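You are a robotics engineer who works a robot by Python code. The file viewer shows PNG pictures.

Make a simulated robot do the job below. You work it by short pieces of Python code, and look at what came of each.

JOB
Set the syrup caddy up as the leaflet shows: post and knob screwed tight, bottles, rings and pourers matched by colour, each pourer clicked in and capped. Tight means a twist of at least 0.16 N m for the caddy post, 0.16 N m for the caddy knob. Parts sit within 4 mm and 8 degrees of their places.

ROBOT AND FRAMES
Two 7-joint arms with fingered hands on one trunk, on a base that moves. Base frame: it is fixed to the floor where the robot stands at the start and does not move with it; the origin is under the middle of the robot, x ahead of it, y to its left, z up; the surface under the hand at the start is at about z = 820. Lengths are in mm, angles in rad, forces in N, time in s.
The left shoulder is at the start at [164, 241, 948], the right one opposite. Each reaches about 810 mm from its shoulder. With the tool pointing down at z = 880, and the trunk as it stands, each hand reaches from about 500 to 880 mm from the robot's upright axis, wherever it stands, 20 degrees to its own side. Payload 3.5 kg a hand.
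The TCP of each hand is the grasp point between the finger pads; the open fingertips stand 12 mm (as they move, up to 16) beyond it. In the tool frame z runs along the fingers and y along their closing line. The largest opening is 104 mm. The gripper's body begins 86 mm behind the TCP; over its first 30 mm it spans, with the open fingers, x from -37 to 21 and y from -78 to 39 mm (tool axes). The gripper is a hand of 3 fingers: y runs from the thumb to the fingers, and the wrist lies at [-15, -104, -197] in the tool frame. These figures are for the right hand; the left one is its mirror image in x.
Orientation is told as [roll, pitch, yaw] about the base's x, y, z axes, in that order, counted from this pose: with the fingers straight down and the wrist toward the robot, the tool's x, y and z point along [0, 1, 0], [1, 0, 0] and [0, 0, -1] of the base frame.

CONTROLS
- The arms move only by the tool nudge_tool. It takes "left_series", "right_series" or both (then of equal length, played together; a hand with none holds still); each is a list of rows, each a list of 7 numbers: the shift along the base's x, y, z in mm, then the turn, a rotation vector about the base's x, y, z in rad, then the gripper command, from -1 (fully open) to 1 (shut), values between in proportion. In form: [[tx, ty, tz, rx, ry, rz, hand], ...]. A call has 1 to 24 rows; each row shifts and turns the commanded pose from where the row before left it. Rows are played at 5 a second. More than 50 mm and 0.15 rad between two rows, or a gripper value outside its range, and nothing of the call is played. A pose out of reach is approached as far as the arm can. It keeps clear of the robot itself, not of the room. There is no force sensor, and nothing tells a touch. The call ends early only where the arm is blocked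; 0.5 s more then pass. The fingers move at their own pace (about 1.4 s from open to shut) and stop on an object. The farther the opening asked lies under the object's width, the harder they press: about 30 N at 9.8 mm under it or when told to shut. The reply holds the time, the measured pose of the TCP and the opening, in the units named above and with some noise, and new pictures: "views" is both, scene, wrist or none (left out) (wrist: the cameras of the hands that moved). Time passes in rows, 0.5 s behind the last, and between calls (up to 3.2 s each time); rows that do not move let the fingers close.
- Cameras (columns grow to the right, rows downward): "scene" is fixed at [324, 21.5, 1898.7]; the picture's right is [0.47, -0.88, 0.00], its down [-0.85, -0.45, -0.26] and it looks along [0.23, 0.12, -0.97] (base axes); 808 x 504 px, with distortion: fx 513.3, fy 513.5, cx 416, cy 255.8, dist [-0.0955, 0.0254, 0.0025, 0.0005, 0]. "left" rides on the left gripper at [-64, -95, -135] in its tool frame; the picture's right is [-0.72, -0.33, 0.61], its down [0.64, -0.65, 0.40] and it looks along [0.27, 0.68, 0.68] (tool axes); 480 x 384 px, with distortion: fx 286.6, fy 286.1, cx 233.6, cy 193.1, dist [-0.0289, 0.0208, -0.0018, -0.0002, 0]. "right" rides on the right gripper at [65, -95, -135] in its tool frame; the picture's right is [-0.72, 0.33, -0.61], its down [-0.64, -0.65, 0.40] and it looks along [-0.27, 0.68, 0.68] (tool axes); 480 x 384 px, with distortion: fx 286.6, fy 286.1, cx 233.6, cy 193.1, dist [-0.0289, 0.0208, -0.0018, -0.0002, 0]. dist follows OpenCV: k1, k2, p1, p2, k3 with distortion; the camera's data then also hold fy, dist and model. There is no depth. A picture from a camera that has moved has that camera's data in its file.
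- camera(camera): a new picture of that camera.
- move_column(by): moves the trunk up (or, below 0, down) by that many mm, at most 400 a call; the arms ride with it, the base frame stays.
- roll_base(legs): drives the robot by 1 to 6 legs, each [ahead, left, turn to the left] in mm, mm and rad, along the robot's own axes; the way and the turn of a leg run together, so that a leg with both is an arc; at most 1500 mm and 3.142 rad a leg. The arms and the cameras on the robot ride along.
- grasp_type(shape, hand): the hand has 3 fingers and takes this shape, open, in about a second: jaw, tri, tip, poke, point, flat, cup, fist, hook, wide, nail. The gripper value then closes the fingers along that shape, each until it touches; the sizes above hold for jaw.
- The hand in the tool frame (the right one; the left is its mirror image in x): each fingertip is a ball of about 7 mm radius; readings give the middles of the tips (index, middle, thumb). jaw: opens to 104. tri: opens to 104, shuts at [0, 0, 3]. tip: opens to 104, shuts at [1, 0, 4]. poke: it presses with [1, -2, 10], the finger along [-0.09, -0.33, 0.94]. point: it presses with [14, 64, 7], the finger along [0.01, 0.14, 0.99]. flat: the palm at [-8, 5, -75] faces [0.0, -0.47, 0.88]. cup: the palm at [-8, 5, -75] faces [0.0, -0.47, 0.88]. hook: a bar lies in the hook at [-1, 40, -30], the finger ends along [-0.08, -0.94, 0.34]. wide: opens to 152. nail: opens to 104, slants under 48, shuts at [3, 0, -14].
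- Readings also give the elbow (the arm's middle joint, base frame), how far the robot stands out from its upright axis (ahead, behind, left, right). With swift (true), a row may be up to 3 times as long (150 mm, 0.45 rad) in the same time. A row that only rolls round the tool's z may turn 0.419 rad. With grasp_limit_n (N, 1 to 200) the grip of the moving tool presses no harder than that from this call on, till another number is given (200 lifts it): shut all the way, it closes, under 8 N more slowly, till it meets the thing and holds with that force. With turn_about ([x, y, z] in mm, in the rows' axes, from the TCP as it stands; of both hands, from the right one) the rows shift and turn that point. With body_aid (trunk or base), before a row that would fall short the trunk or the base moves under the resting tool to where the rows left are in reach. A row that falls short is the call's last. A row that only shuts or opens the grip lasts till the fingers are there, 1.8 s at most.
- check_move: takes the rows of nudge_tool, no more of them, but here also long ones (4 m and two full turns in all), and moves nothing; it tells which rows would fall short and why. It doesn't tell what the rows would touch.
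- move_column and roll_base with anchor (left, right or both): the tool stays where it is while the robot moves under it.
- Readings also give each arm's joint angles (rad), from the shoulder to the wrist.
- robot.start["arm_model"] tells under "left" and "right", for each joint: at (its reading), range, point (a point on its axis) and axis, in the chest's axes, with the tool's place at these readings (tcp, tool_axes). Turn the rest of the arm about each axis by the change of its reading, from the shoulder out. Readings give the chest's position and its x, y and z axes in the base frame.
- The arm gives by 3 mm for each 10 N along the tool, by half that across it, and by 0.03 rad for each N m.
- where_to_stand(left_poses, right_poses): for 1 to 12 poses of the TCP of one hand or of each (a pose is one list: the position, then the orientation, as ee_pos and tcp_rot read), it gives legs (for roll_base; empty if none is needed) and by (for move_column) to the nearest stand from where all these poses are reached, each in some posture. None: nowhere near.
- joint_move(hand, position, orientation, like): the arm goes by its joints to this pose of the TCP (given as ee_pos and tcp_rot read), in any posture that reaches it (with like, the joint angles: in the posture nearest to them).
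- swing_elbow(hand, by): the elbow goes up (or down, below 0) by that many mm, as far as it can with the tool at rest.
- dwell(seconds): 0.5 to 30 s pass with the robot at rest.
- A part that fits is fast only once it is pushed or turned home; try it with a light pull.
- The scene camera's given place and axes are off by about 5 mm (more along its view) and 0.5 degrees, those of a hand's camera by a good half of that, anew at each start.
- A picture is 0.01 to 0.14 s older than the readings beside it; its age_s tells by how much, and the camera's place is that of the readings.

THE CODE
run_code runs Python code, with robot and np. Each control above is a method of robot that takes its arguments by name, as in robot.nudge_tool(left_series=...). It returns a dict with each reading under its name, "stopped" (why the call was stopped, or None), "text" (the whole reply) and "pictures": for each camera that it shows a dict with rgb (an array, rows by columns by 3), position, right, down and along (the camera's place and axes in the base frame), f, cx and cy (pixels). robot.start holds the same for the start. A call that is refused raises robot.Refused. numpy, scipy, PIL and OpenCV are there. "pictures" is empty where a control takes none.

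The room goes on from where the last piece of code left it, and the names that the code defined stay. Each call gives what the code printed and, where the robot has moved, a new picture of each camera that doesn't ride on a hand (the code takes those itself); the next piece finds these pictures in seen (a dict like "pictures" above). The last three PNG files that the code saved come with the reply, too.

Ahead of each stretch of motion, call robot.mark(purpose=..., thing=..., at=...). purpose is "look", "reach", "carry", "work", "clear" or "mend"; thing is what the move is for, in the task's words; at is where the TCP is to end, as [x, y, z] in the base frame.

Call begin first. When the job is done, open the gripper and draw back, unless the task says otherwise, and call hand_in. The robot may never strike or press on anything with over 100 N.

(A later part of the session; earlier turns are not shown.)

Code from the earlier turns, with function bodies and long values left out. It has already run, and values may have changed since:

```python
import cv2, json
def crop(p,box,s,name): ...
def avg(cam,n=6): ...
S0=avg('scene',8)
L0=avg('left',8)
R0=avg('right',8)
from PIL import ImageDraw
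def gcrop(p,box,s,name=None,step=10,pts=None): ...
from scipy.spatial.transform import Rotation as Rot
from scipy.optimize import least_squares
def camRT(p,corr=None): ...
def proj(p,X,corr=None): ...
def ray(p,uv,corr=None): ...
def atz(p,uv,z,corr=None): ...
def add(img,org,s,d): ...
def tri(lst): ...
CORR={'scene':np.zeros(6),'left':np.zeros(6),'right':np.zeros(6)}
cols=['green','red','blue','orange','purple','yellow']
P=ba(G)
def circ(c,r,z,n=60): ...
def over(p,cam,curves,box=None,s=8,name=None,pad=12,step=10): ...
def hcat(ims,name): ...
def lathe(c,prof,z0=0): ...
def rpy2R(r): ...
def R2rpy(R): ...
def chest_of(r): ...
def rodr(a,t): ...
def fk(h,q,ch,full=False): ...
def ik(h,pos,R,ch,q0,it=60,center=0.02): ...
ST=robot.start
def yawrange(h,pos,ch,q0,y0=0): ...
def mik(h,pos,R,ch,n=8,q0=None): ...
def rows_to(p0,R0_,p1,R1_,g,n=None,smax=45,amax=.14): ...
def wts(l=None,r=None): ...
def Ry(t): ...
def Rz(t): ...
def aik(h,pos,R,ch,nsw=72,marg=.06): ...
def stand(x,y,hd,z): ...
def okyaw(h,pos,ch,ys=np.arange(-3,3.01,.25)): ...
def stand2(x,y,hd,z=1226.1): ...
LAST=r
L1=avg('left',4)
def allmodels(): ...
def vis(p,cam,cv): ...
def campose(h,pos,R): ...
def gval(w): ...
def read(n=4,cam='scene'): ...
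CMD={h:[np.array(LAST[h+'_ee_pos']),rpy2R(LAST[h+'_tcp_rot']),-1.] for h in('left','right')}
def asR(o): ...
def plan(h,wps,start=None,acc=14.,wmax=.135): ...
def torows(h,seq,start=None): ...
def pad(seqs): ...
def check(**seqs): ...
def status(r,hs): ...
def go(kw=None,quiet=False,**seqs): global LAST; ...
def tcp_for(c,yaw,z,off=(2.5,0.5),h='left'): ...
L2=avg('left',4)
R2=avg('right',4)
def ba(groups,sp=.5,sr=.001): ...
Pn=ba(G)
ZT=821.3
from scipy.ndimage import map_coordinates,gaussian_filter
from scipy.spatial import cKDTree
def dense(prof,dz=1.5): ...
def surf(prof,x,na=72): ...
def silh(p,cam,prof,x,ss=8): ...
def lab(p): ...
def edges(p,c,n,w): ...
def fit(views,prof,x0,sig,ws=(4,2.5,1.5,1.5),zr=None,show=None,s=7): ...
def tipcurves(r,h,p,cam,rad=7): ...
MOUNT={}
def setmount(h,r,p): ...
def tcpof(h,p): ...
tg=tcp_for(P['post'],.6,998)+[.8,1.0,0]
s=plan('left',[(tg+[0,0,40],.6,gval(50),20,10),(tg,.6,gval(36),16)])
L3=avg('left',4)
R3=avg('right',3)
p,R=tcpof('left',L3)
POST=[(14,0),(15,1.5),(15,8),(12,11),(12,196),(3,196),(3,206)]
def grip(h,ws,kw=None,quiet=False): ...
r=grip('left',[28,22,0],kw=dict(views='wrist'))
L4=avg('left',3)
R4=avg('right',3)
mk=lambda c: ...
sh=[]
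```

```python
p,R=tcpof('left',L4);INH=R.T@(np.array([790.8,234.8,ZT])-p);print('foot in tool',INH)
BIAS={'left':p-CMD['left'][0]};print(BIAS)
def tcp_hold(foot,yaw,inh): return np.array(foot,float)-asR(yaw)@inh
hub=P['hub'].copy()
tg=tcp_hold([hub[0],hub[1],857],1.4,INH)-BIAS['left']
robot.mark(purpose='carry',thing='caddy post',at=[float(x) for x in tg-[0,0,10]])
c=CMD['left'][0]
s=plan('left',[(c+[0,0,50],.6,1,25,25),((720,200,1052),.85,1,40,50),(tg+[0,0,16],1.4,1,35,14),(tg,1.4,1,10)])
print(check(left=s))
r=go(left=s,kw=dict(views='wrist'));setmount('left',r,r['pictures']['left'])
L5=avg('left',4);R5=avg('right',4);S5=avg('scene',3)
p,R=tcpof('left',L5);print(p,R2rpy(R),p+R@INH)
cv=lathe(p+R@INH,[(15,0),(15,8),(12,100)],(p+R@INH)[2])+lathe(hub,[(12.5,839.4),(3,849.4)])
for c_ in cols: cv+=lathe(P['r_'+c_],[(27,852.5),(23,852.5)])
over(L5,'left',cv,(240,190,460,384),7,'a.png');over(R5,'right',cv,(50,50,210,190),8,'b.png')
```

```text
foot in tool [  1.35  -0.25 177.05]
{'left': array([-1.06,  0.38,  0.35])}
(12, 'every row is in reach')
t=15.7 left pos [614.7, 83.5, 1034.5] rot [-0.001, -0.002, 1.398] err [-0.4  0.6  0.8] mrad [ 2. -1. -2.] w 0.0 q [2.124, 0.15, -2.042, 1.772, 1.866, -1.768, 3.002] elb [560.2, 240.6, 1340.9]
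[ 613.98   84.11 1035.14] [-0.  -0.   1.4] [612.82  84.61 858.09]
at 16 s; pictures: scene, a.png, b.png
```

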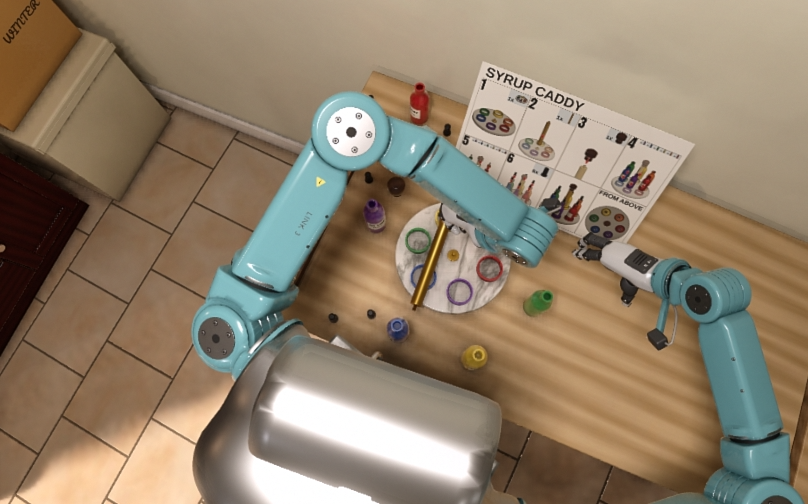

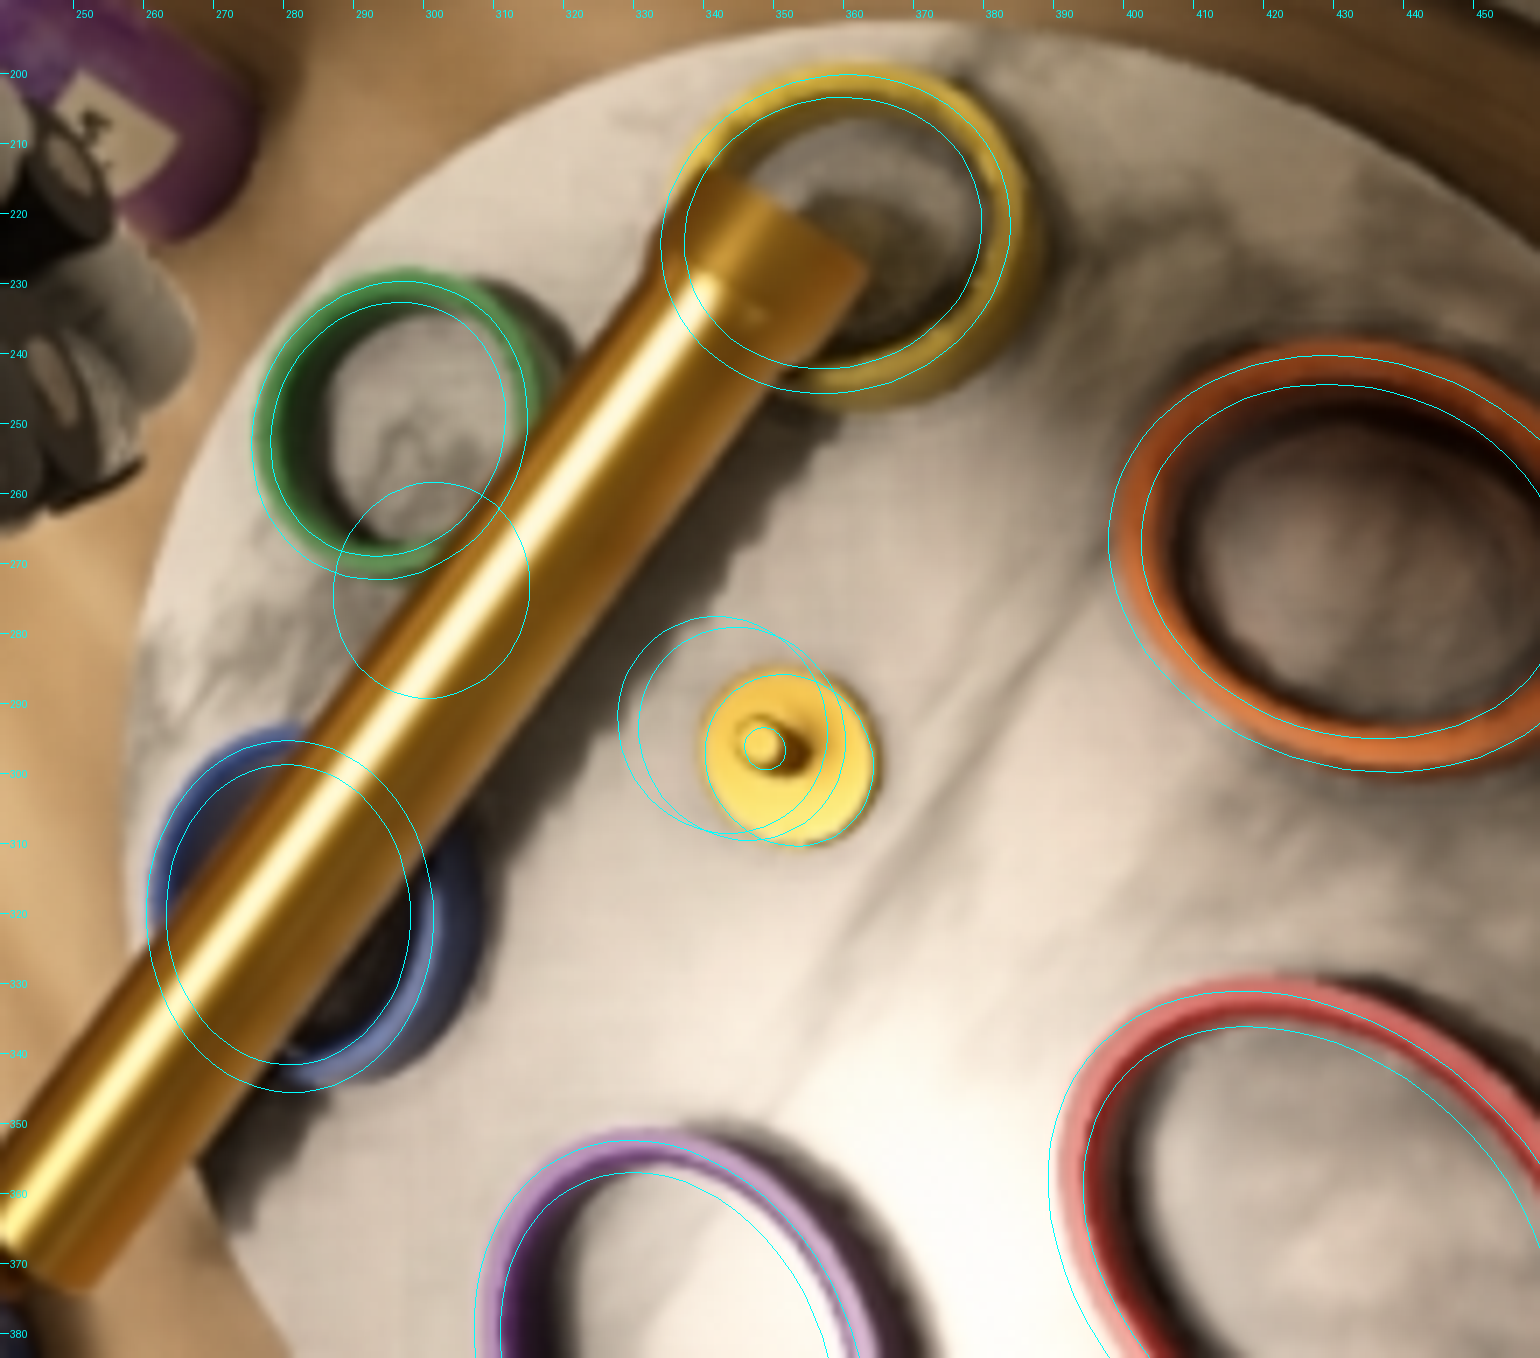

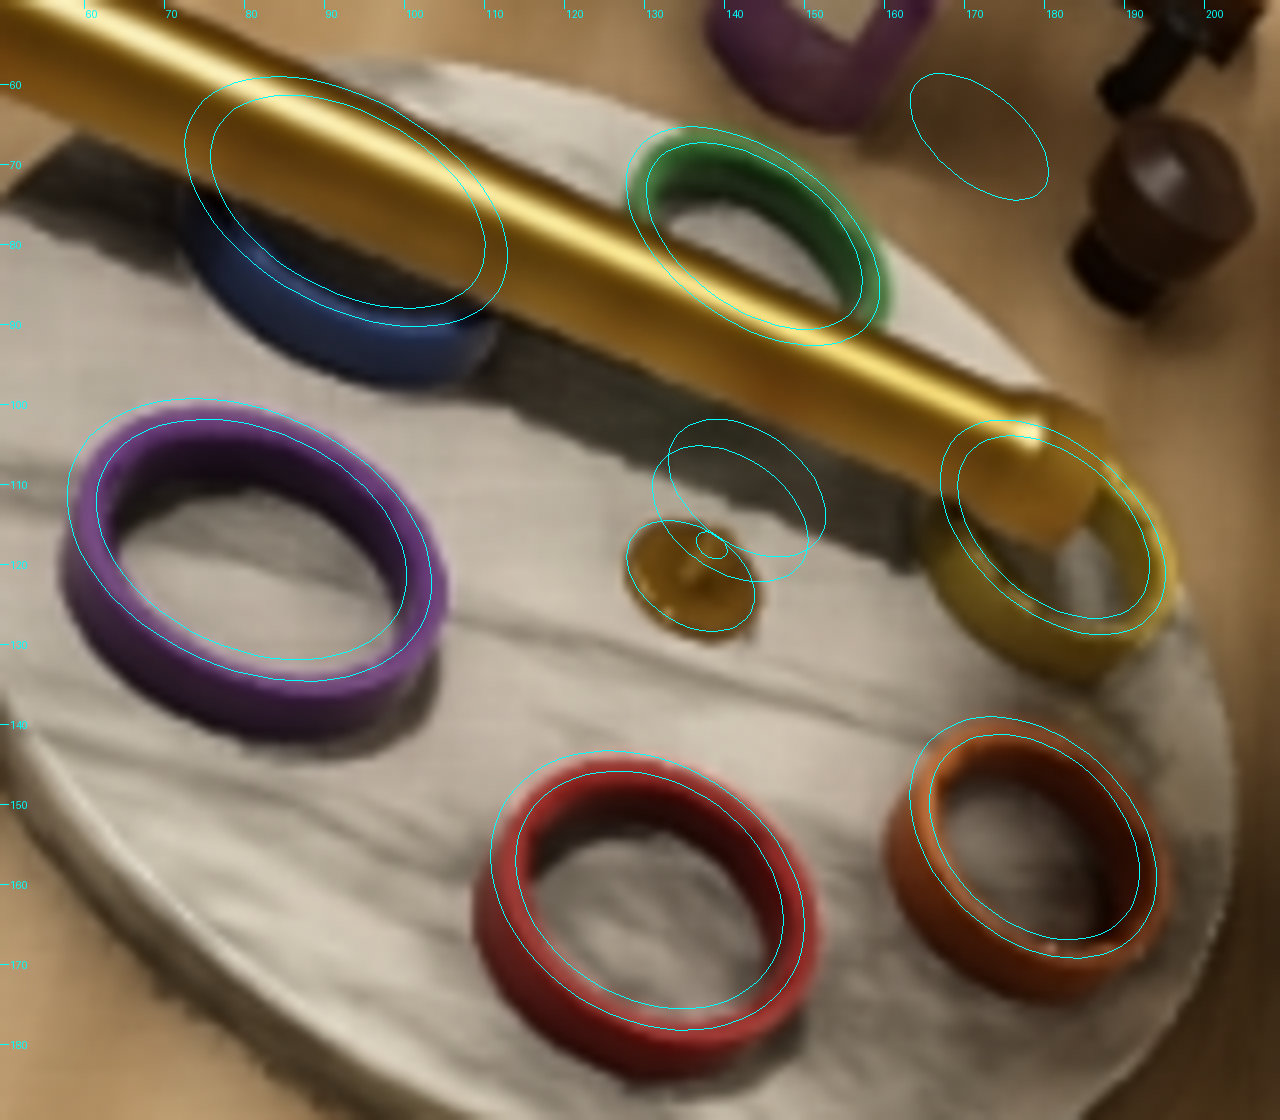

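```python
L5=avg('left',4);R5=avg('right',4);S5=avg('scene',4)
foot=tri([(L5,(240+790/7-.5,190+222/7-.5),CORR['left']),(R5,(50+1085/8-.5,50+475/8-.5),CORR['right'])]);print(foot)
az=np.radians(188)
POST=[(14,0),(14,14),(12,15),(12,196),(3.5,196),(3.5,206)]
sh=[];x,n,e=fit([(L5,'left'),(R5,'right'),(S5,'scene')],POST,[*foot,np.pi/2*np.cos(az),np.pi/2*np.sin(az)],[5,5,5,.1,.1,1],ws=(6,4,3,2,1.5,1.5),show=sh);hcat(sh,'a.png')
ax=Rot.from_rotvec([-x[4],x[3],0]).apply([0,0,1]);print(x,n,e,ax*1000,x[:3]+196*ax)
XL=x.copy()
d=np.abs(S5['rgb'].astype(int)-S0['rgb']).astype(np.uint8)
hcat([gcrop(S5,(320,130,570,380),3.8),gcrop(dict(rgb=np.clip(d*3.,0,255).astype(np.uint8)),(320,130,570,380),3.8)],'b.png')
print(LAST['text'])
```

```text
[673.73 126.89 872.81]
[674.03 131.41 865.03  -1.56  -0.23   0.53] [332, 306, 180] 0.12885266542625404 [-989.21 -146.43   -4.93] [480.14 102.71 864.06]
time: 15.7
left_ee_pos: [614.7, 83.5, 1034.5]
left_tcp_rot: [-0.001, -0.002, 1.398]
left_grip_width: 0.0
left_shape: jaw
left_fingertips: [[-7.5, 4.4, 3.2], [9.0, 3.3, 3.1], [-0.2, 2.2, 2.0]]
left_joint angles: [2.124, 0.15, -2.042, 1.772, 1.866, -1.768, 3.002]
left_elbow: [560.2, 240.6, 1340.9]
right_ee_pos: [650.9, -175.8, 1049.1]
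right_tcp_rot: [0.002, -0.001, 1.198]
right_grip_width: 103.6
right_shape: jaw
right_fingertips: [[5.1, 58.0, 3.3], [-10.6, 59.2, 3.4], [0.0, -59.7, 2.6]]
right_joint angles: [1.623, 0.792, -1.417, 1.684, 1.855, -1.114, -0.529]
right_elbow: [398.1, -440.3, 1213.1]
left joints allow a turn about the tool's z of: [2.443, -0.524]
trunk travel left (down, up): [-320.0, 434.0]
robot x, y, heading: [179.4, 40.7, -0.169]
stands out: [546.0, 240.0, 322.0, 504.0]
chest position: [221.5, 30.2, 1226.8]
chest axes: [[0.9803, -0.1631, -0.1113], [0.1642, 0.9864, 0.0001], [0.1098, -0.0184, 0.9938]]
at 16 s; pictures: a.png, b.png
```

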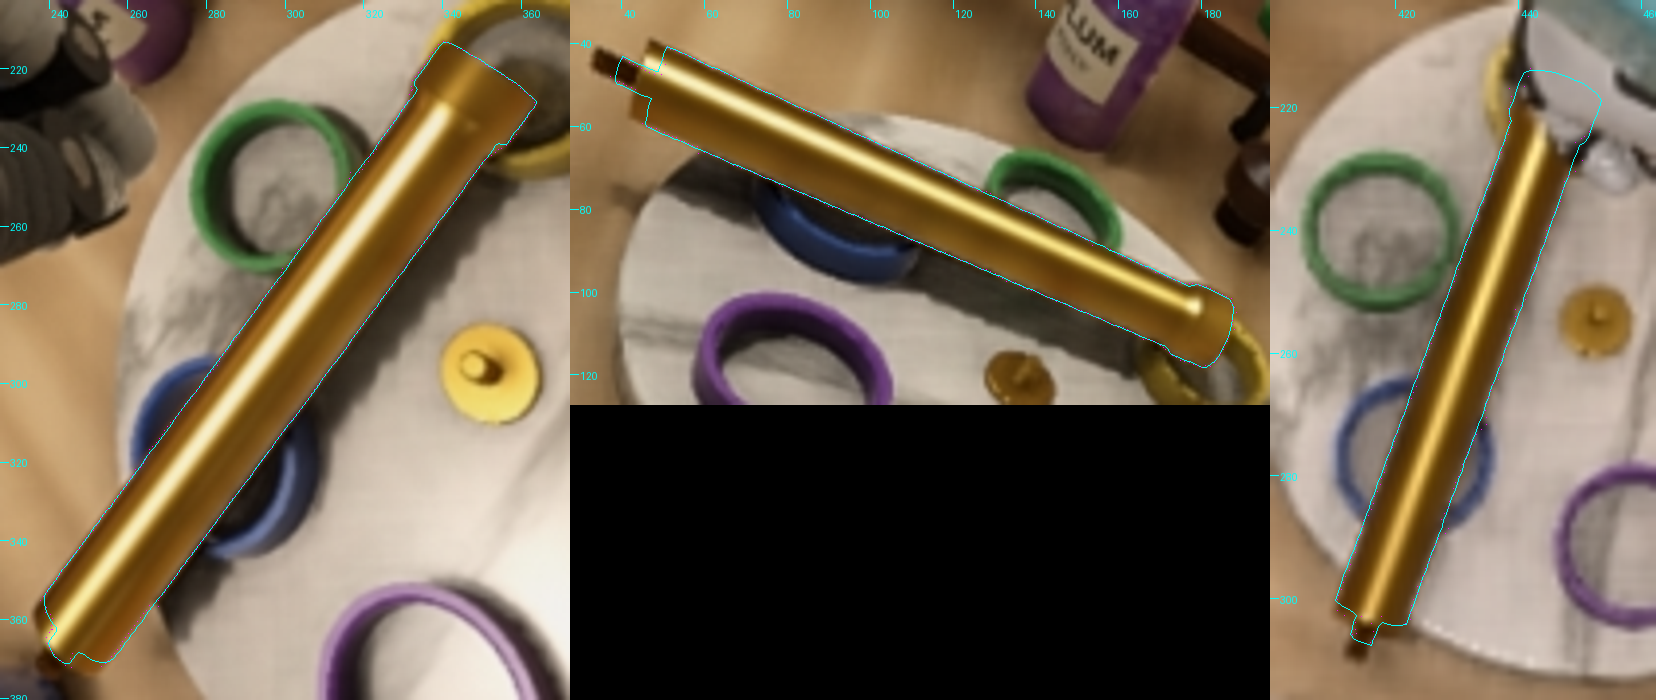

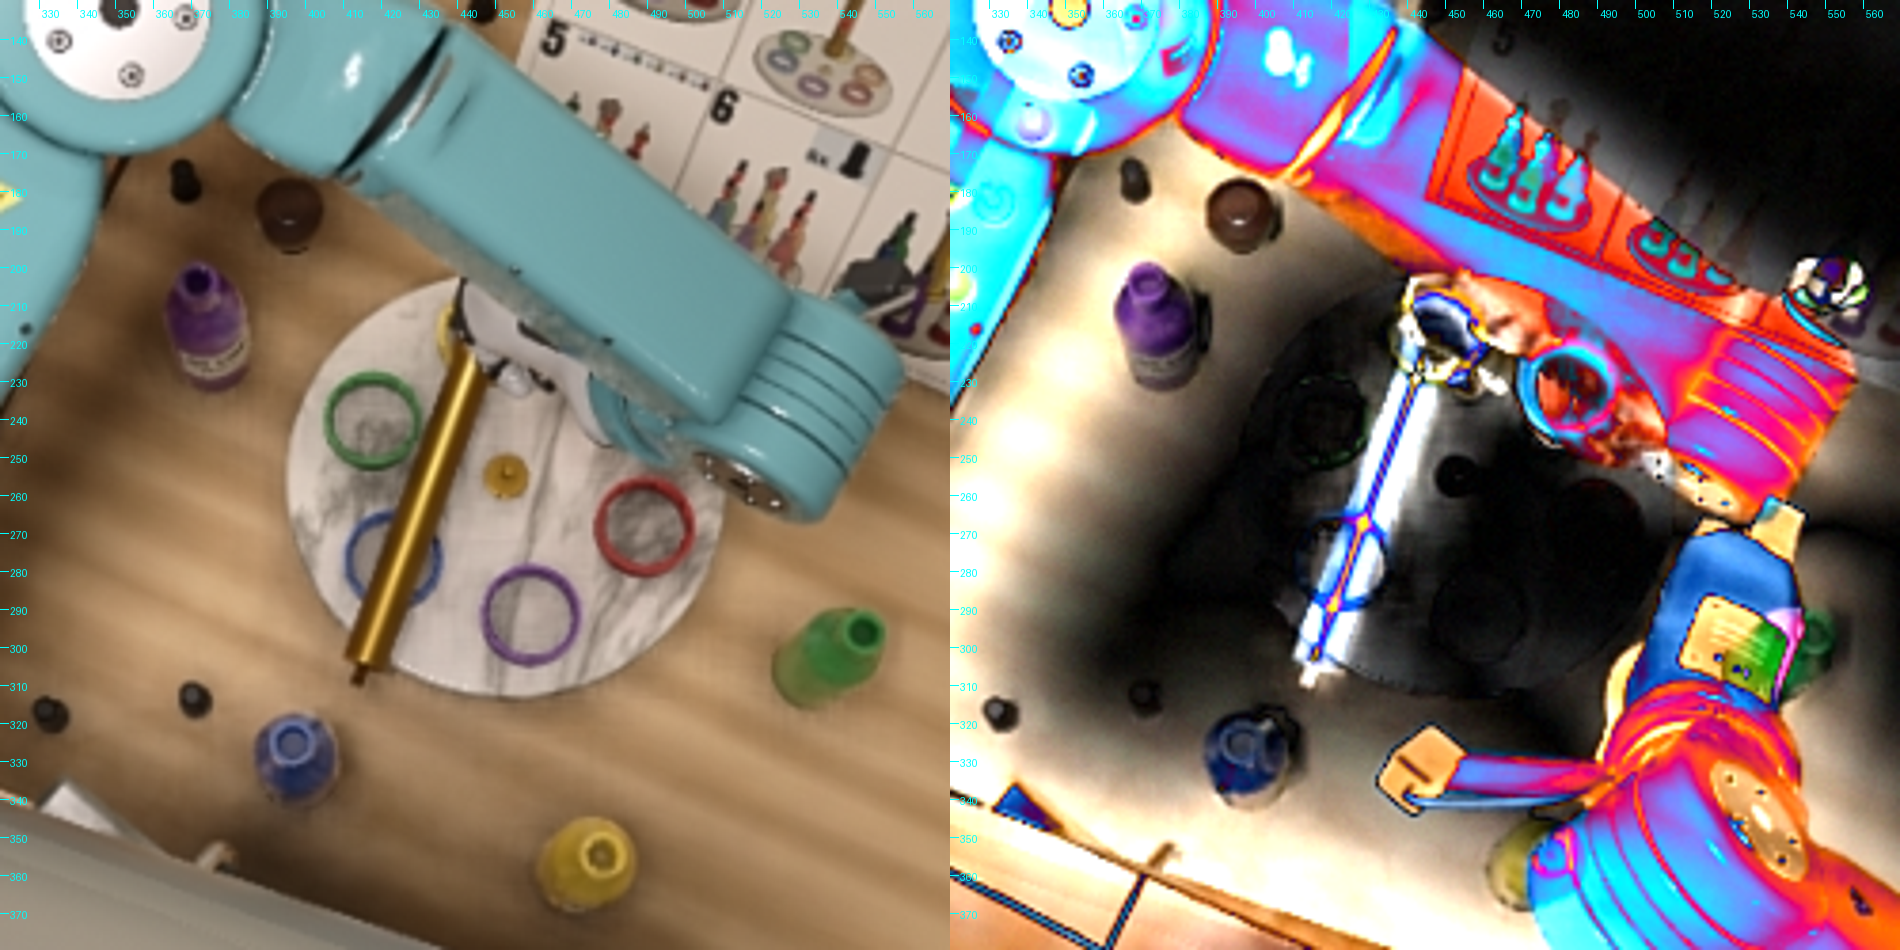

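```python
for q,Q,g in s: print(q+Q@INH,round(R2rpy(Q)[2],2),g)
POST=[(14.3,0),(14.3,14),(12.3,15),(12.3,199),(3.5,199),(3.5,210)]
sh=[];x,n,e=fit([(L5,'left'),(R5,'right'),(S5,'scene')],POST,XL,[5,5,5,.1,.1,1],ws=(3,2,1.5,1.5),show=sh);hcat(sh,'a.png')
ax=Rot.from_rotvec([-x[4],x[3],0]).apply([0,0,1]);print(x,n,e,ax*1000);XL=x.copy()
CH=chest_of(LAST)
def slantR(axis,theta,side=1):
    """left hand: tool +x toward the foot, z slanted by theta toward the foot"""
    a=np.array(axis)/np.linalg.norm(axis);d=np.array([0,0,-1.]);d-=a*(d@a);d/=np.linalg.norm(d)
    z=d*np.cos(theta)-a*np.sin(theta);xx=-a*np.cos(theta)-d*np.sin(theta);return np.c_[xx,np.cross(z,xx),z]
def postR(az,theta):
    """tool with the post upright; az = azimuth of the tool z"""
    d=np.array([np.cos(az),np.sin(az),0]);a=np.array([0,0,1.])
    z=d*np.cos(theta)-a*np.sin(theta);xx=-a*np.cos(theta)-d*np.sin(theta);return np.c_[xx,np.cross(z,xx),z]
for th in(0,.35,.52,.7):
    Rg=slantR(ax,th);g=x[:3]+ax*100
    Q,el,W=aik('left',g,Rg,CH);print('theta',th,'pick',len(Q),'wrist',W,'cam',g+Rg@[-64,-96,-134])
    for az in np.arange(-3,.6,.5):
        Rp=postR(az,th);Q,el,W=aik('left',[613,83,945],Rp,CH)
        print('    az',az,len(Q),'wrist',W,'cam',np.array([613,83,945])+Rp@[-64,-96,-134])
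```

```text
[791.83 234.43 827.65] 0.6 1.0
[791.81 234.42 847.57] 0.6 1.0
[777.74 227.93 870.74] 0.65 1.0
[744.21 211.99 873.5 ] 0.76 0.9999999999999999
[716.09 193.26 874.38] 0.88 1.0
[693.51 172.27 874.38] 0.98 1.0
[673.81 150.27 873.96] 1.09 1.0
[654.18 128.25 873.53] 1.19 1.0
[634.57 106.23 873.1 ] 1.29 1.0
[618.87  88.57 872.43] 1.37 1.0
[613.77  82.84 862.86] 1.4 1.0
[613.77  82.84 856.65] 1.4 1.0
[672.79 131.27 864.94  -1.56  -0.23   0.25] [345, 332, 190] 0.1584770982347628 [-989.09 -147.31   -3.29]
theta 0 pick 48 wrist [ 572.83  221.99 1061.89] cam [496.01 202.   998.4 ]
    az -3.0 0 wrist None cam [ 732.11  196.95 1009.  ]
    az -2.5 39 wrist [708.5  284.72 929.86] cam [ 662.9   240.11 1009.  ]
    az -2.0 44 wrist [600.1  305.81 929.86] cam [ 581.47  244.8  1009.  ]
    az -1.5 46 wrist [494.86 272.35 929.86] cam [ 507.76  209.87 1009.  ]
    az -1.0 46 wrist [418.54 192.53 929.86] cam [ 459.82  143.89 1009.  ]
    az -0.5 21 wrist [389.84  85.89 929.86] cam [ 449.38   63.   1009.  ]
    az 0.0 9 wrist [415.77 -21.45 929.86] cam [ 479.  -13. 1009.]
    az 0.5 0 wrist [ 489.99 -103.22  929.86] cam [ 541.43  -65.49 1009.  ]
theta 0.35 pick 49 wrist [ 505.05  211.89 1054.89] cam [454.5  195.82 968.19]
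    az -3.0 34 wrist [786.82 213.28 998.41] cam [ 702.34  192.71 1051.07]
    az -2.5 39 wrist [703.08 280.67 998.41] cam [ 638.81  222.11 1051.07]
    az -2.0 46 wrist [597.28 299.65 998.41] cam [ 568.96  217.45 1051.07]
    az -1.5 52 wrist [495.34 265.6  998.41] cam [ 509.89  179.88 1051.07]
    az -1.0 47 wrist [422.2  186.83 998.41] cam [ 476.06  118.59 1051.07]
    az -0.5 36 wrist [395.78  82.65 998.41] cam [ 475.77   48.58 1051.07]
    az 0.0 14 wrist [422.54 -21.45 998.41] cam [ 509.07  -13.   1051.07]
    az 0.5 0 wrist [495.93 -99.98 998.41] cam [ 567.82  -51.07 1051.07]
theta 0.52 pick 44 wrist [ 473.98  207.27 1043.01] cam [438.68 193.47 948.69]
    az -3.0 39 wrist [ 775.15  211.62 1029.86] cam [ 683.09  189.96 1067.12]
    az -2.5 37 wrist [ 693.64  273.62 1029.86] cam [ 623.23  210.47 1067.12]
    az -2.0 53 wrist [ 592.38  288.94 1029.86] cam [ 560.87  199.77 1067.12]
    az -1.5 47 wrist [ 496.17  253.85 1029.86] cam [ 511.26  160.49 1067.12]
    az -1.0 45 wrist [ 428.57  176.92 1029.86] cam [ 486.57  102.22 1067.12]
    az -0.5 32 wrist [ 406.12   77.   1029.86] cam [ 492.83   39.26 1067.12]
    az 0.0 14 wrist [ 434.32  -21.45 1029.86] cam [ 528.51  -13.   1067.12]
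    az 0.5 2 wrist [ 506.27  -94.33 1029.86] cam [ 584.88  -41.75 1067.12]
theta 0.7 pick 29 wrist [ 443.76  202.76 1024.83] cam [425.75 191.54 925.42]
    az -3.0 42 wrist [ 757.25  209.07 1060.48] cam [ 660.1   186.68 1080.28]
    az -2.5 32 wrist [ 679.15  262.8  1060.48] cam [ 604.62  196.57 1080.28]
    az -2.0 60 wrist [ 584.86  272.5  1060.48] cam [ 551.2   178.65 1080.28]
    az -1.5 43 wrist [ 497.45  235.81 1060.48] cam [ 512.91  137.31 1080.28]
    az -1.0 0 wrist [ 438.33  161.71 1060.48] cam [ 499.12   82.68 1080.28]
    az -0.5 34 wrist [ 421.98   68.33 1060.48] cam [ 513.22   28.12 1080.28]
    az 0.0 18 wrist [ 452.4   -21.45 1060.48] cam [ 551.74  -13.   1080.28]
    az 0.5 8 wrist [ 522.13  -85.66 1060.48] cam [ 605.27  -30.62 1080.28]
at 16 s; pictures: a.png
```

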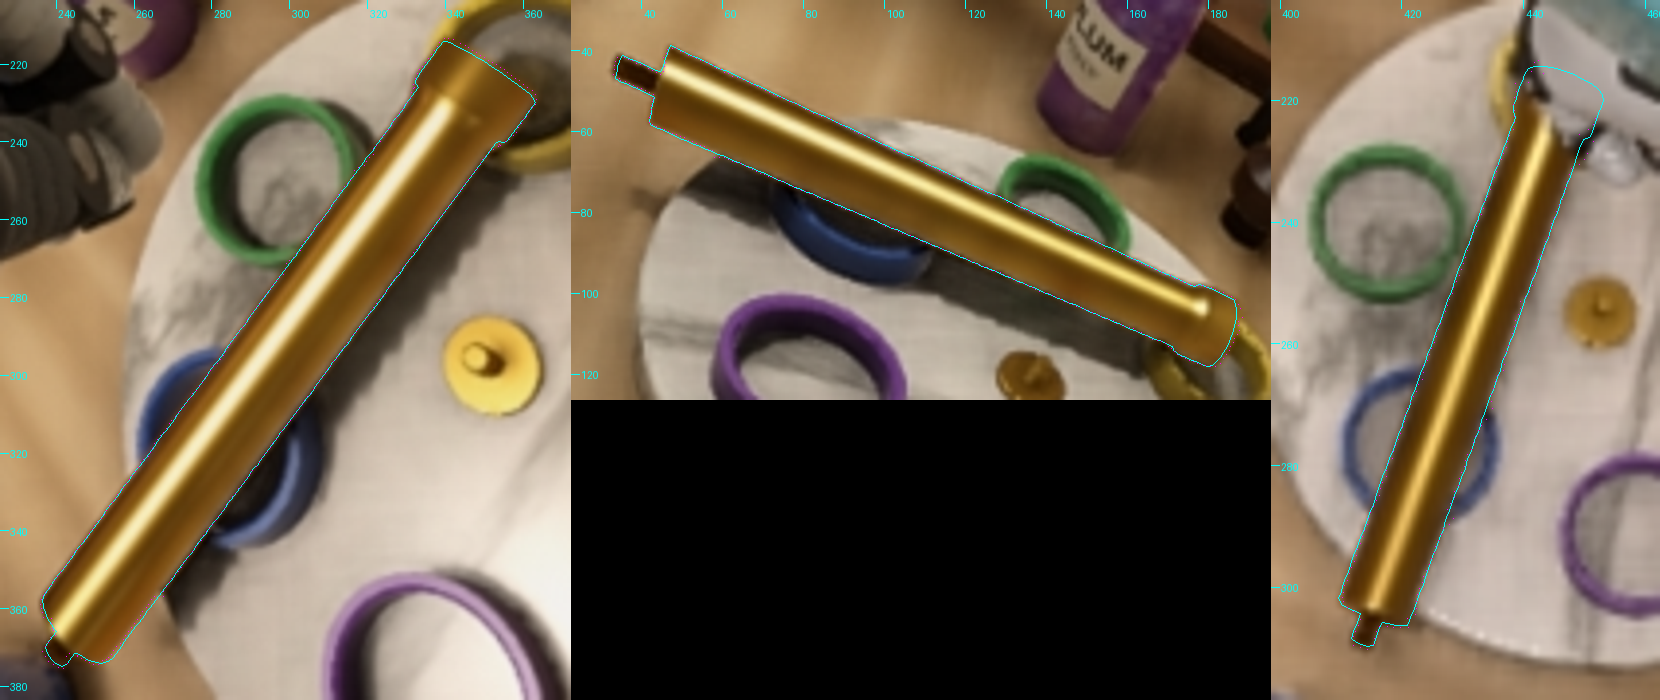

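```python
TH=.52
Rg=slantR(ax,TH);g=XL[:3]+ax*101
tg=g-[0,0,1.]-Rg@[2.2,.5,3]-BIAS['left']
pre=tg+[-12,-2,45]
robot.mark(purpose='mend',thing='caddy post',at=[float(v) for v in tg])
s=plan('left',[((600,100,1005),0.,gval(30),45,60),(pre+[0,0,25],Rg,gval(52),45,20),(pre,Rg,gval(52),20)],wmax=.125)
Rp=postR(-.7,TH)
s2=plan('left',[(tg,Rg,0),(tg+[0,0,60],Rg,0),((600,90,1010),Rp,0),((613,83,945),Rp,0),((613,83,945),postR(-1.7,TH),0),((613,83,945),postR(-2.7,TH),0)],start=s[-1])
print(check(left=s),check(left=s+s2))
for q,Q,gg in s[::2]:print(q,'wrist',q+Q@[15,-104,-197],'cam',q+Q@[-64,-96,-134])
```

```text
(27, 'left hand would fall short: row 9, 10, 11, 12, 13, 14 (row 9: joint 4 at its end (1 is at the shoulder); short by 13.0 mm and 0.227 rad; the last pose is in reach with the trunk moved by 50.0 mm; with body_aid the robot looks for a place from which the rows are in reach)') (70, 'left hand would fall short: row 6, 7, 8, 9, 10, 11, 12, 13, 14, 15, 16, 17 (row 6: joint 4 at its end (1 is at the shoulder); short by 13.0 mm and 0.227 rad; another posture of the arm reaches the last pose; with body_aid the robot looks for a place from which the rows are in reach)')
[ 614.93   83.09 1033.3 ] wrist [ 580.54  -16.19 1230.3 ] cam [ 659.63  -23.27 1167.3 ]
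[ 613.25   84.99 1030.12] wrist [ 563.92   -7.78 1227.12] cam [ 640.97  -27.   1164.12]
[ 610.56   88.04 1025.02] wrist [ 539.91   10.27 1222.02] cam [ 609.84  -27.33 1159.02]
[ 607.86   91.1  1019.9 ] wrist [ 520.18   33.2  1216.9 ] cam [ 578.65  -20.52 1153.9 ]
[ 605.16   94.16 1014.78] wrist [ 505.89   59.72 1211.78] cam [ 549.27   -6.78 1148.78]
[ 602.46   97.22 1009.66] wrist [ 497.76   88.38 1206.66] cam [ 523.36   13.22 1143.66]
[ 598.79  100.15 1003.02] wrist [ 491.87  113.51 1198.57] cam [ 499.36   35.57 1134.21]
[592.42 102.56 992.16] wrist [ 477.87  126.73 1182.28] cam [ 472.33   53.56 1112.35]
[585.64 104.85 980.68] wrist [ 465.37  140.65 1165.35] cam [ 449.19   75.64 1089.29]
[578.86 107.14 969.19] wrist [ 457.06  156.66 1149.64] cam [ 432.18  102.24 1067.83]
[572.07 109.43 957.7 ] wrist [ 453.23  173.49 1135.53] cam [ 422.05  131.62 1048.64]
[565.29 111.72 946.22] wrist [ 453.88  189.81 1123.25] cam [ 419.15  161.87 1032.21]
[559.29 113.74 935.04] wrist [ 457.94  202.77 1112.95] cam [ 422.5   187.74 1019.18]
[558.52 114.   909.75] wrist [ 458.68  204.28 1087.88] cam [423.31 190.93 993.84]
at 16 s; pictures: scene
```

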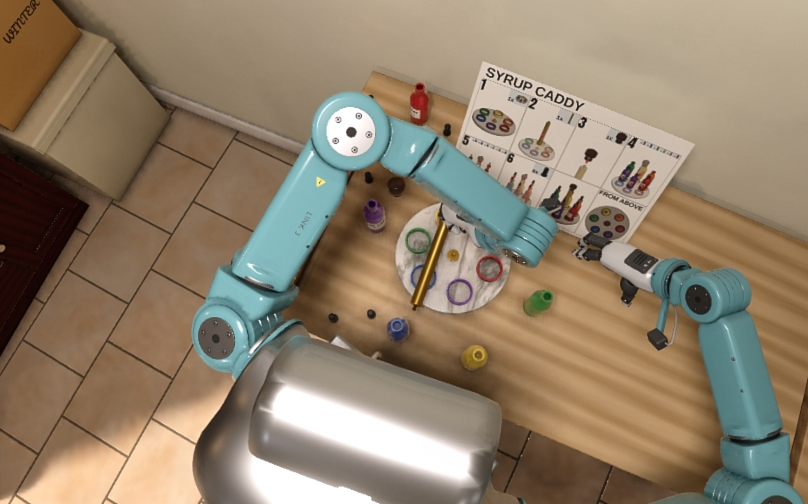

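```python
SH=CH[0]+CH[1]@[20,240.5,0];print(SH)
TH=.48
Rg=slantR(ax,TH);tg=g-[0,0,1.]-Rg@[2.2,.5,3]-BIAS['left']
pre=tg+[0,0,36]
s=plan('left',[((610,90,1000),0.,gval(30),45,60),((600,115,945),slantR(ax,.05),gval(52),45,60),(pre,Rg,gval(52),35)],wmax=.125)
print(check(left=s))
def wd(seq):return [int(np.linalg.norm(q+Q@[15,-104,-197]-SH)) for q,Q,_ in seq]
print(wd(s))
from scipy.spatial.transform import Slerp
def upright(R0_,az,th,n=4):
    sl=Slerp([0,1],Rot.from_matrix([R0_,postR(az,th)]));return [sl(t).as_matrix() for t in np.linspace(0,1,n+1)[1:]]
for az in(-1.5,-1.,-.5):
    U=upright(Rg,az,TH);a_t=Rg.T@ax
    s2=plan('left',[(tg,Rg,0),(tg+[10,0,35],Rg,0)]+[(p_,R_,0) for p_,R_ in zip([(610,110,945),(625,100,975),(630,90,985),(630,83,985)],U)]+[((613,83,945),U[-1],0),((613,83,945),postR((az-2.7)/2,TH),0),((613,83,945),postR(-2.7,TH),0)],start=s[-1])
    print(az,check(left=s+s2),wd(s2));print([ (U_@a_t).round(2) for U_ in U])
```

```text
[ 280.59  264.17 1224.6 ]
(32, 'every row is in reach')
[410, 405, 395, 382, 369, 355, 342, 329, 316, 305, 294, 285, 278, 271, 267, 264, 264, 266, 269, 275, 283, 291, 301, 311, 309, 296, 283, 271, 261, 254, 250, 249]
-1.5 (63, 'every row is in reach') [253, 266, 261, 261, 266, 271, 277, 281, 284, 287, 289, 290, 290, 290, 289, 288, 286, 284, 289, 304, 321, 339, 360, 381, 403, 424, 445, 466, 482, 492, 495]
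[array([-0.87, -0.36,  0.34]), array([-0.62, -0.41,  0.67]), array([-0.3 , -0.28,  0.91]), array([0., 0., 1.])]
-1.0 (70, 'every row is in reach') [253, 266, 262, 258, 259, 260, 260, 260, 259, 258, 256, 254, 252, 250, 248, 246, 245, 244, 244, 244, 245, 263, 264, 269, 278, 290, 305, 323, 342, 362, 382, 402, 423, 445, 466, 482, 492, 495]
[array([-0.85, -0.44,  0.3 ]), array([-0.57, -0.52,  0.64]), array([-0.25, -0.35,  0.9 ]), array([-0., -0.,  1.])]
-0.5 (77, 'every row is in reach') [253, 266, 262, 256, 254, 252, 250, 248, 245, 243, 241, 239, 238, 238, 239, 242, 245, 248, 253, 259, 265, 272, 279, 291, 293, 282, 272, 266, 263, 264, 269, 278, 290, 306, 322, 340, 359, 379, 400, 422, 444, 465, 482, 492, 495]
[array([-0.82, -0.52,  0.24]), array([-0.51, -0.63,  0.59]), array([-0.19, -0.43,  0.89]), array([-0.,  0.,  1.])]
at 16 s; pictures: scene
```

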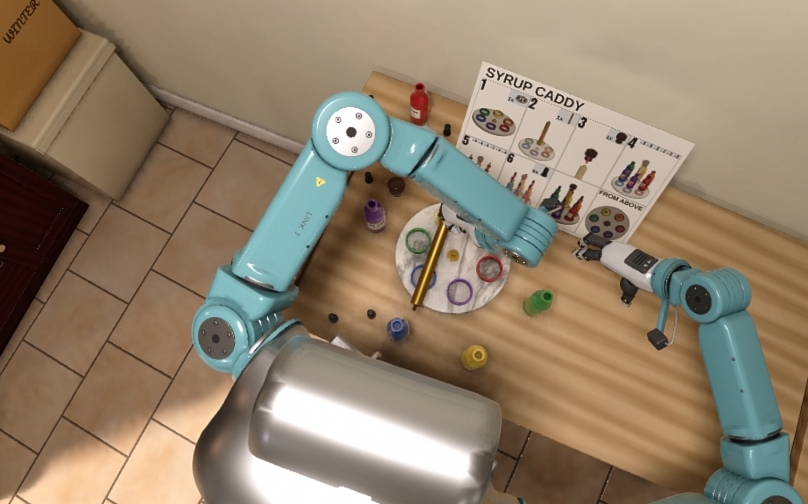

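```python
r=go(left=s,kw=dict(views='wrist'));setmount('left',r,r['pictures']['left'])
L6=avg('left',4);R6=avg('right',3);S6=avg('scene',3)
p,R=tcpof('left',L6);print(p-CMD['left'][0],[m[0] for m in MOUNT['left']])
sh=[];x,n,e=fit([(L6,'left'),(R5,'right'),(L5,'left')],POST,XL,[5,5,5,.1,.1,1],ws=(3,2,1.5,1.5),show=sh);print(x,n,e)
gcrop(L6,(0,0,480,384),2.2,step=40).save('b.png');hcat(sh[:1]+[gcrop(R6,(0,0,240,200),3.5,step=40)],'a.png')
```

```text
t=23.0 left pos [570.6, 116.0, 901.5] rot [0.484, -0.001, -1.421] err [ 0.  -0.   0.6] mrad [-1. -1.  2.] w 51.3 q [1.504, 0.99, -2.037, 2.468, 0.229, -0.888, 0.552] elb [500.6, 470.0, 1174.9]
[-1.62 -1.42  0.32] [array([ -63.72,  -96.56, -134.3 ]), array([ -63.8 ,  -96.62, -134.4 ]), array([ -62.72,  -96.  , -135.13]), array([ -65.8 ,  -94.58, -135.58])]
[673.8  131.34 865.2   -1.56  -0.23   0.13] [459, 330, 341] 0.16079544817568803
at 23 s; pictures: scene, b.png, a.png
```

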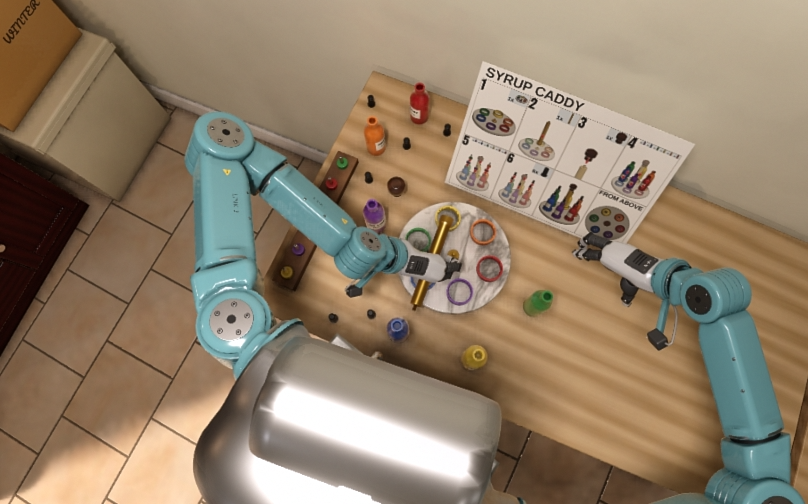

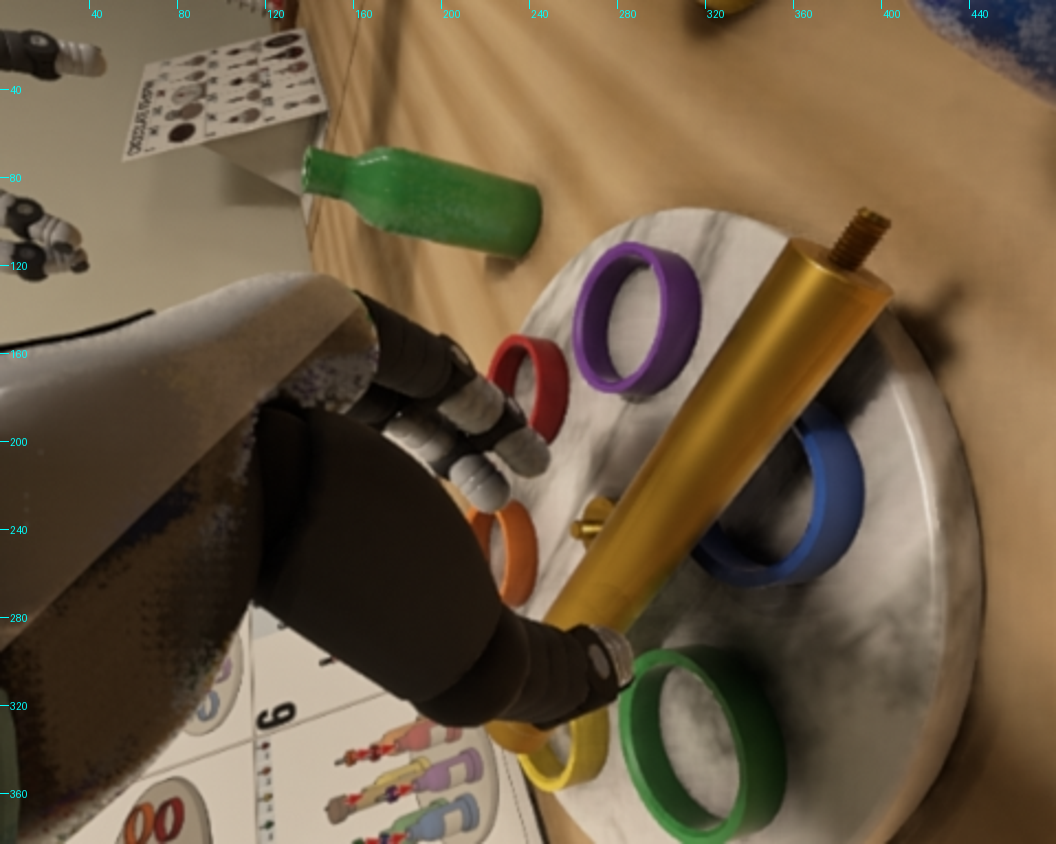

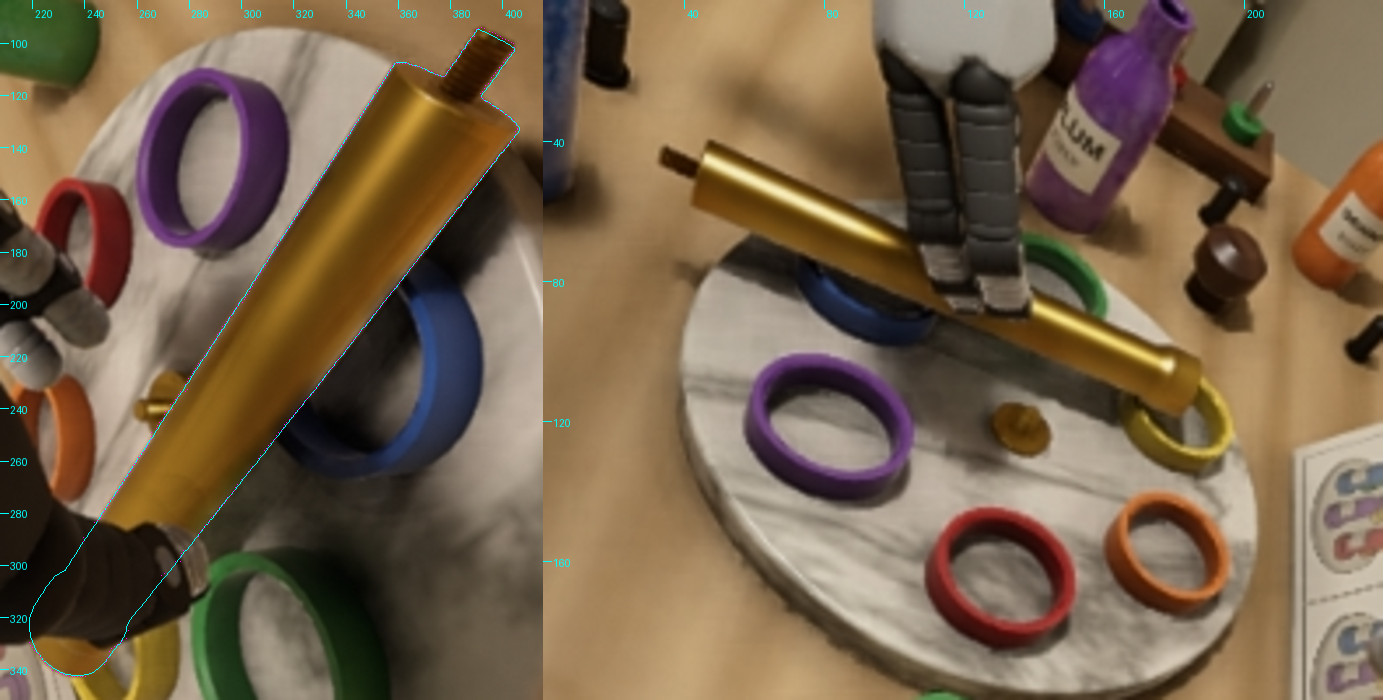

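```python
mR=Rot.from_matrix([m[1] for m in MOUNT['left']]).mean().as_matrix()
MOUNT['left']=[(np.array([-64.,-95,-135]),mR)];MOUNT['right']=[(np.array([64.6,-95,-135]),MOUNT['right'][0][1])]
p,R=tcpof('left',L6);BIAS['left']=p-CMD['left'][0];print(BIAS, p-r['left_ee_pos'])
XL=x.copy();ax=Rot.from_rotvec([-x[4],x[3],0]).apply([0,0,1]);g=XL[:3]+ax*101
tg=g-[0,0,1.]-Rg@[2.2,.5,3]-BIAS['left']
r=go(left=plan('left',[(tg+[0,0,12],Rg,gval(48),16,5),(tg,Rg,gval(38),9)]))
L7=avg('left',2);p,R=tcpof('left',L7);print('axis point in tool',R.T@(g-p))
r=grip('left',[29,22,0]);print(r['left_fingertips'])
def postfit(views,x0,sh=None,ws=(4,2.5,1.5,1.5)):
    x,n,e=fit(views,POST,x0,[5,5,5,.1,.1,.3],ws=ws,show=sh);return x,Rot.from_rotvec([-x[4],x[3],0]).apply([0,0,1]),n,e
L7=avg('left',3);R7=avg('right',3);S7=avg('scene',2);p7,Rt7=tcpof('left',L7)
x7,a7,n,e=postfit([(L7,'left'),(R7,'right'),(S7,'scene')],XL);print(x7,a7*1000,n,e,'tool',Rt7.T@(x7[:3]+101*a7-p7),Rt7.T@a7*1000)
r=go(left=plan('left',[(CMD['left'][0]+[0,0,12],Rg,1,6)]));print(r['left_fingertips'])
L8=avg('left',3);R8=avg('right',3);S8=avg('scene',2);p8,Rt8=tcpof('left',L8);print('rose',p8-p7)
sh=[];x8,a8,n,e=postfit([(L8,'left'),(R8,'right'),(S8,'scene')],x7+[0,0,11,0,0,0],sh);print(x8,a8*1000,n,e,'tool',Rt8.T@(x8[:3]+101*a8-p8),Rt8.T@a8*1000);hcat(sh,'a.png')
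```

```text
{'left': array([-1.7 , -0.48,  0.18])} [-1.72 -0.47 -0.43]
t=24.3 left pos [571.1, 116.9, 867.0] rot [0.482, -0.001, -1.421] err [-1.1  0.1  1.7] mrad [-1.  1.  2.] w 35.4 q [1.415, 0.958, -2.068, 2.379, 0.098, -0.843, 0.604] elb [501.4, 463.2, 1156.6]
axis point in tool [1.67 0.69 2.84]
t=26.8 left pos [570.9, 116.9, 867.1] rot [0.481, 0.001, -1.42] err [-1.3  0.1  1.8] mrad [1. 2. 3.] w 22.7 q [1.414, 0.956, -2.066, 2.381, 0.096, -0.846, 0.604] elb [501.4, 463.2, 1156.6]
[[-7.4, 16.1, 3.0], [10.0, 19.1, 3.2], [-1.3, -13.5, 0.9]]
[673.76 129.17 866.62  -1.57  -0.22   0.22] [-990.61 -135.94  -14.45] [158, 295, 161] 0.2414391277275687 tool [1.56 1.63 2.54] [-891.26  -15.32 -453.23]
t=27.9 left pos [572.3, 115.9, 878.4] rot [0.483, -0.001, -1.42] err [ 0.1 -0.9  1.1] mrad [-1.  0.  3.] w 22.6 q [1.45, 0.97, -2.061, 2.41, 0.145, -0.855, 0.585] elb [501.6, 465.1, 1167.0]
[[-7.4, 16.1, 3.0], [10.0, 19.1, 3.2], [-1.3, -13.5, 0.9]]
rose [ 0.15  0.51 11.39]
[673.79 127.3  876.5   -1.57  -0.19  -0.2 ] [-992.51 -121.97   -7.48] [147, 246, 161] 0.4490430908497519 tool [0.79 2.54 3.05] [-889.36  -29.84 -456.23]
at 28 s; pictures: scene, a.png
```

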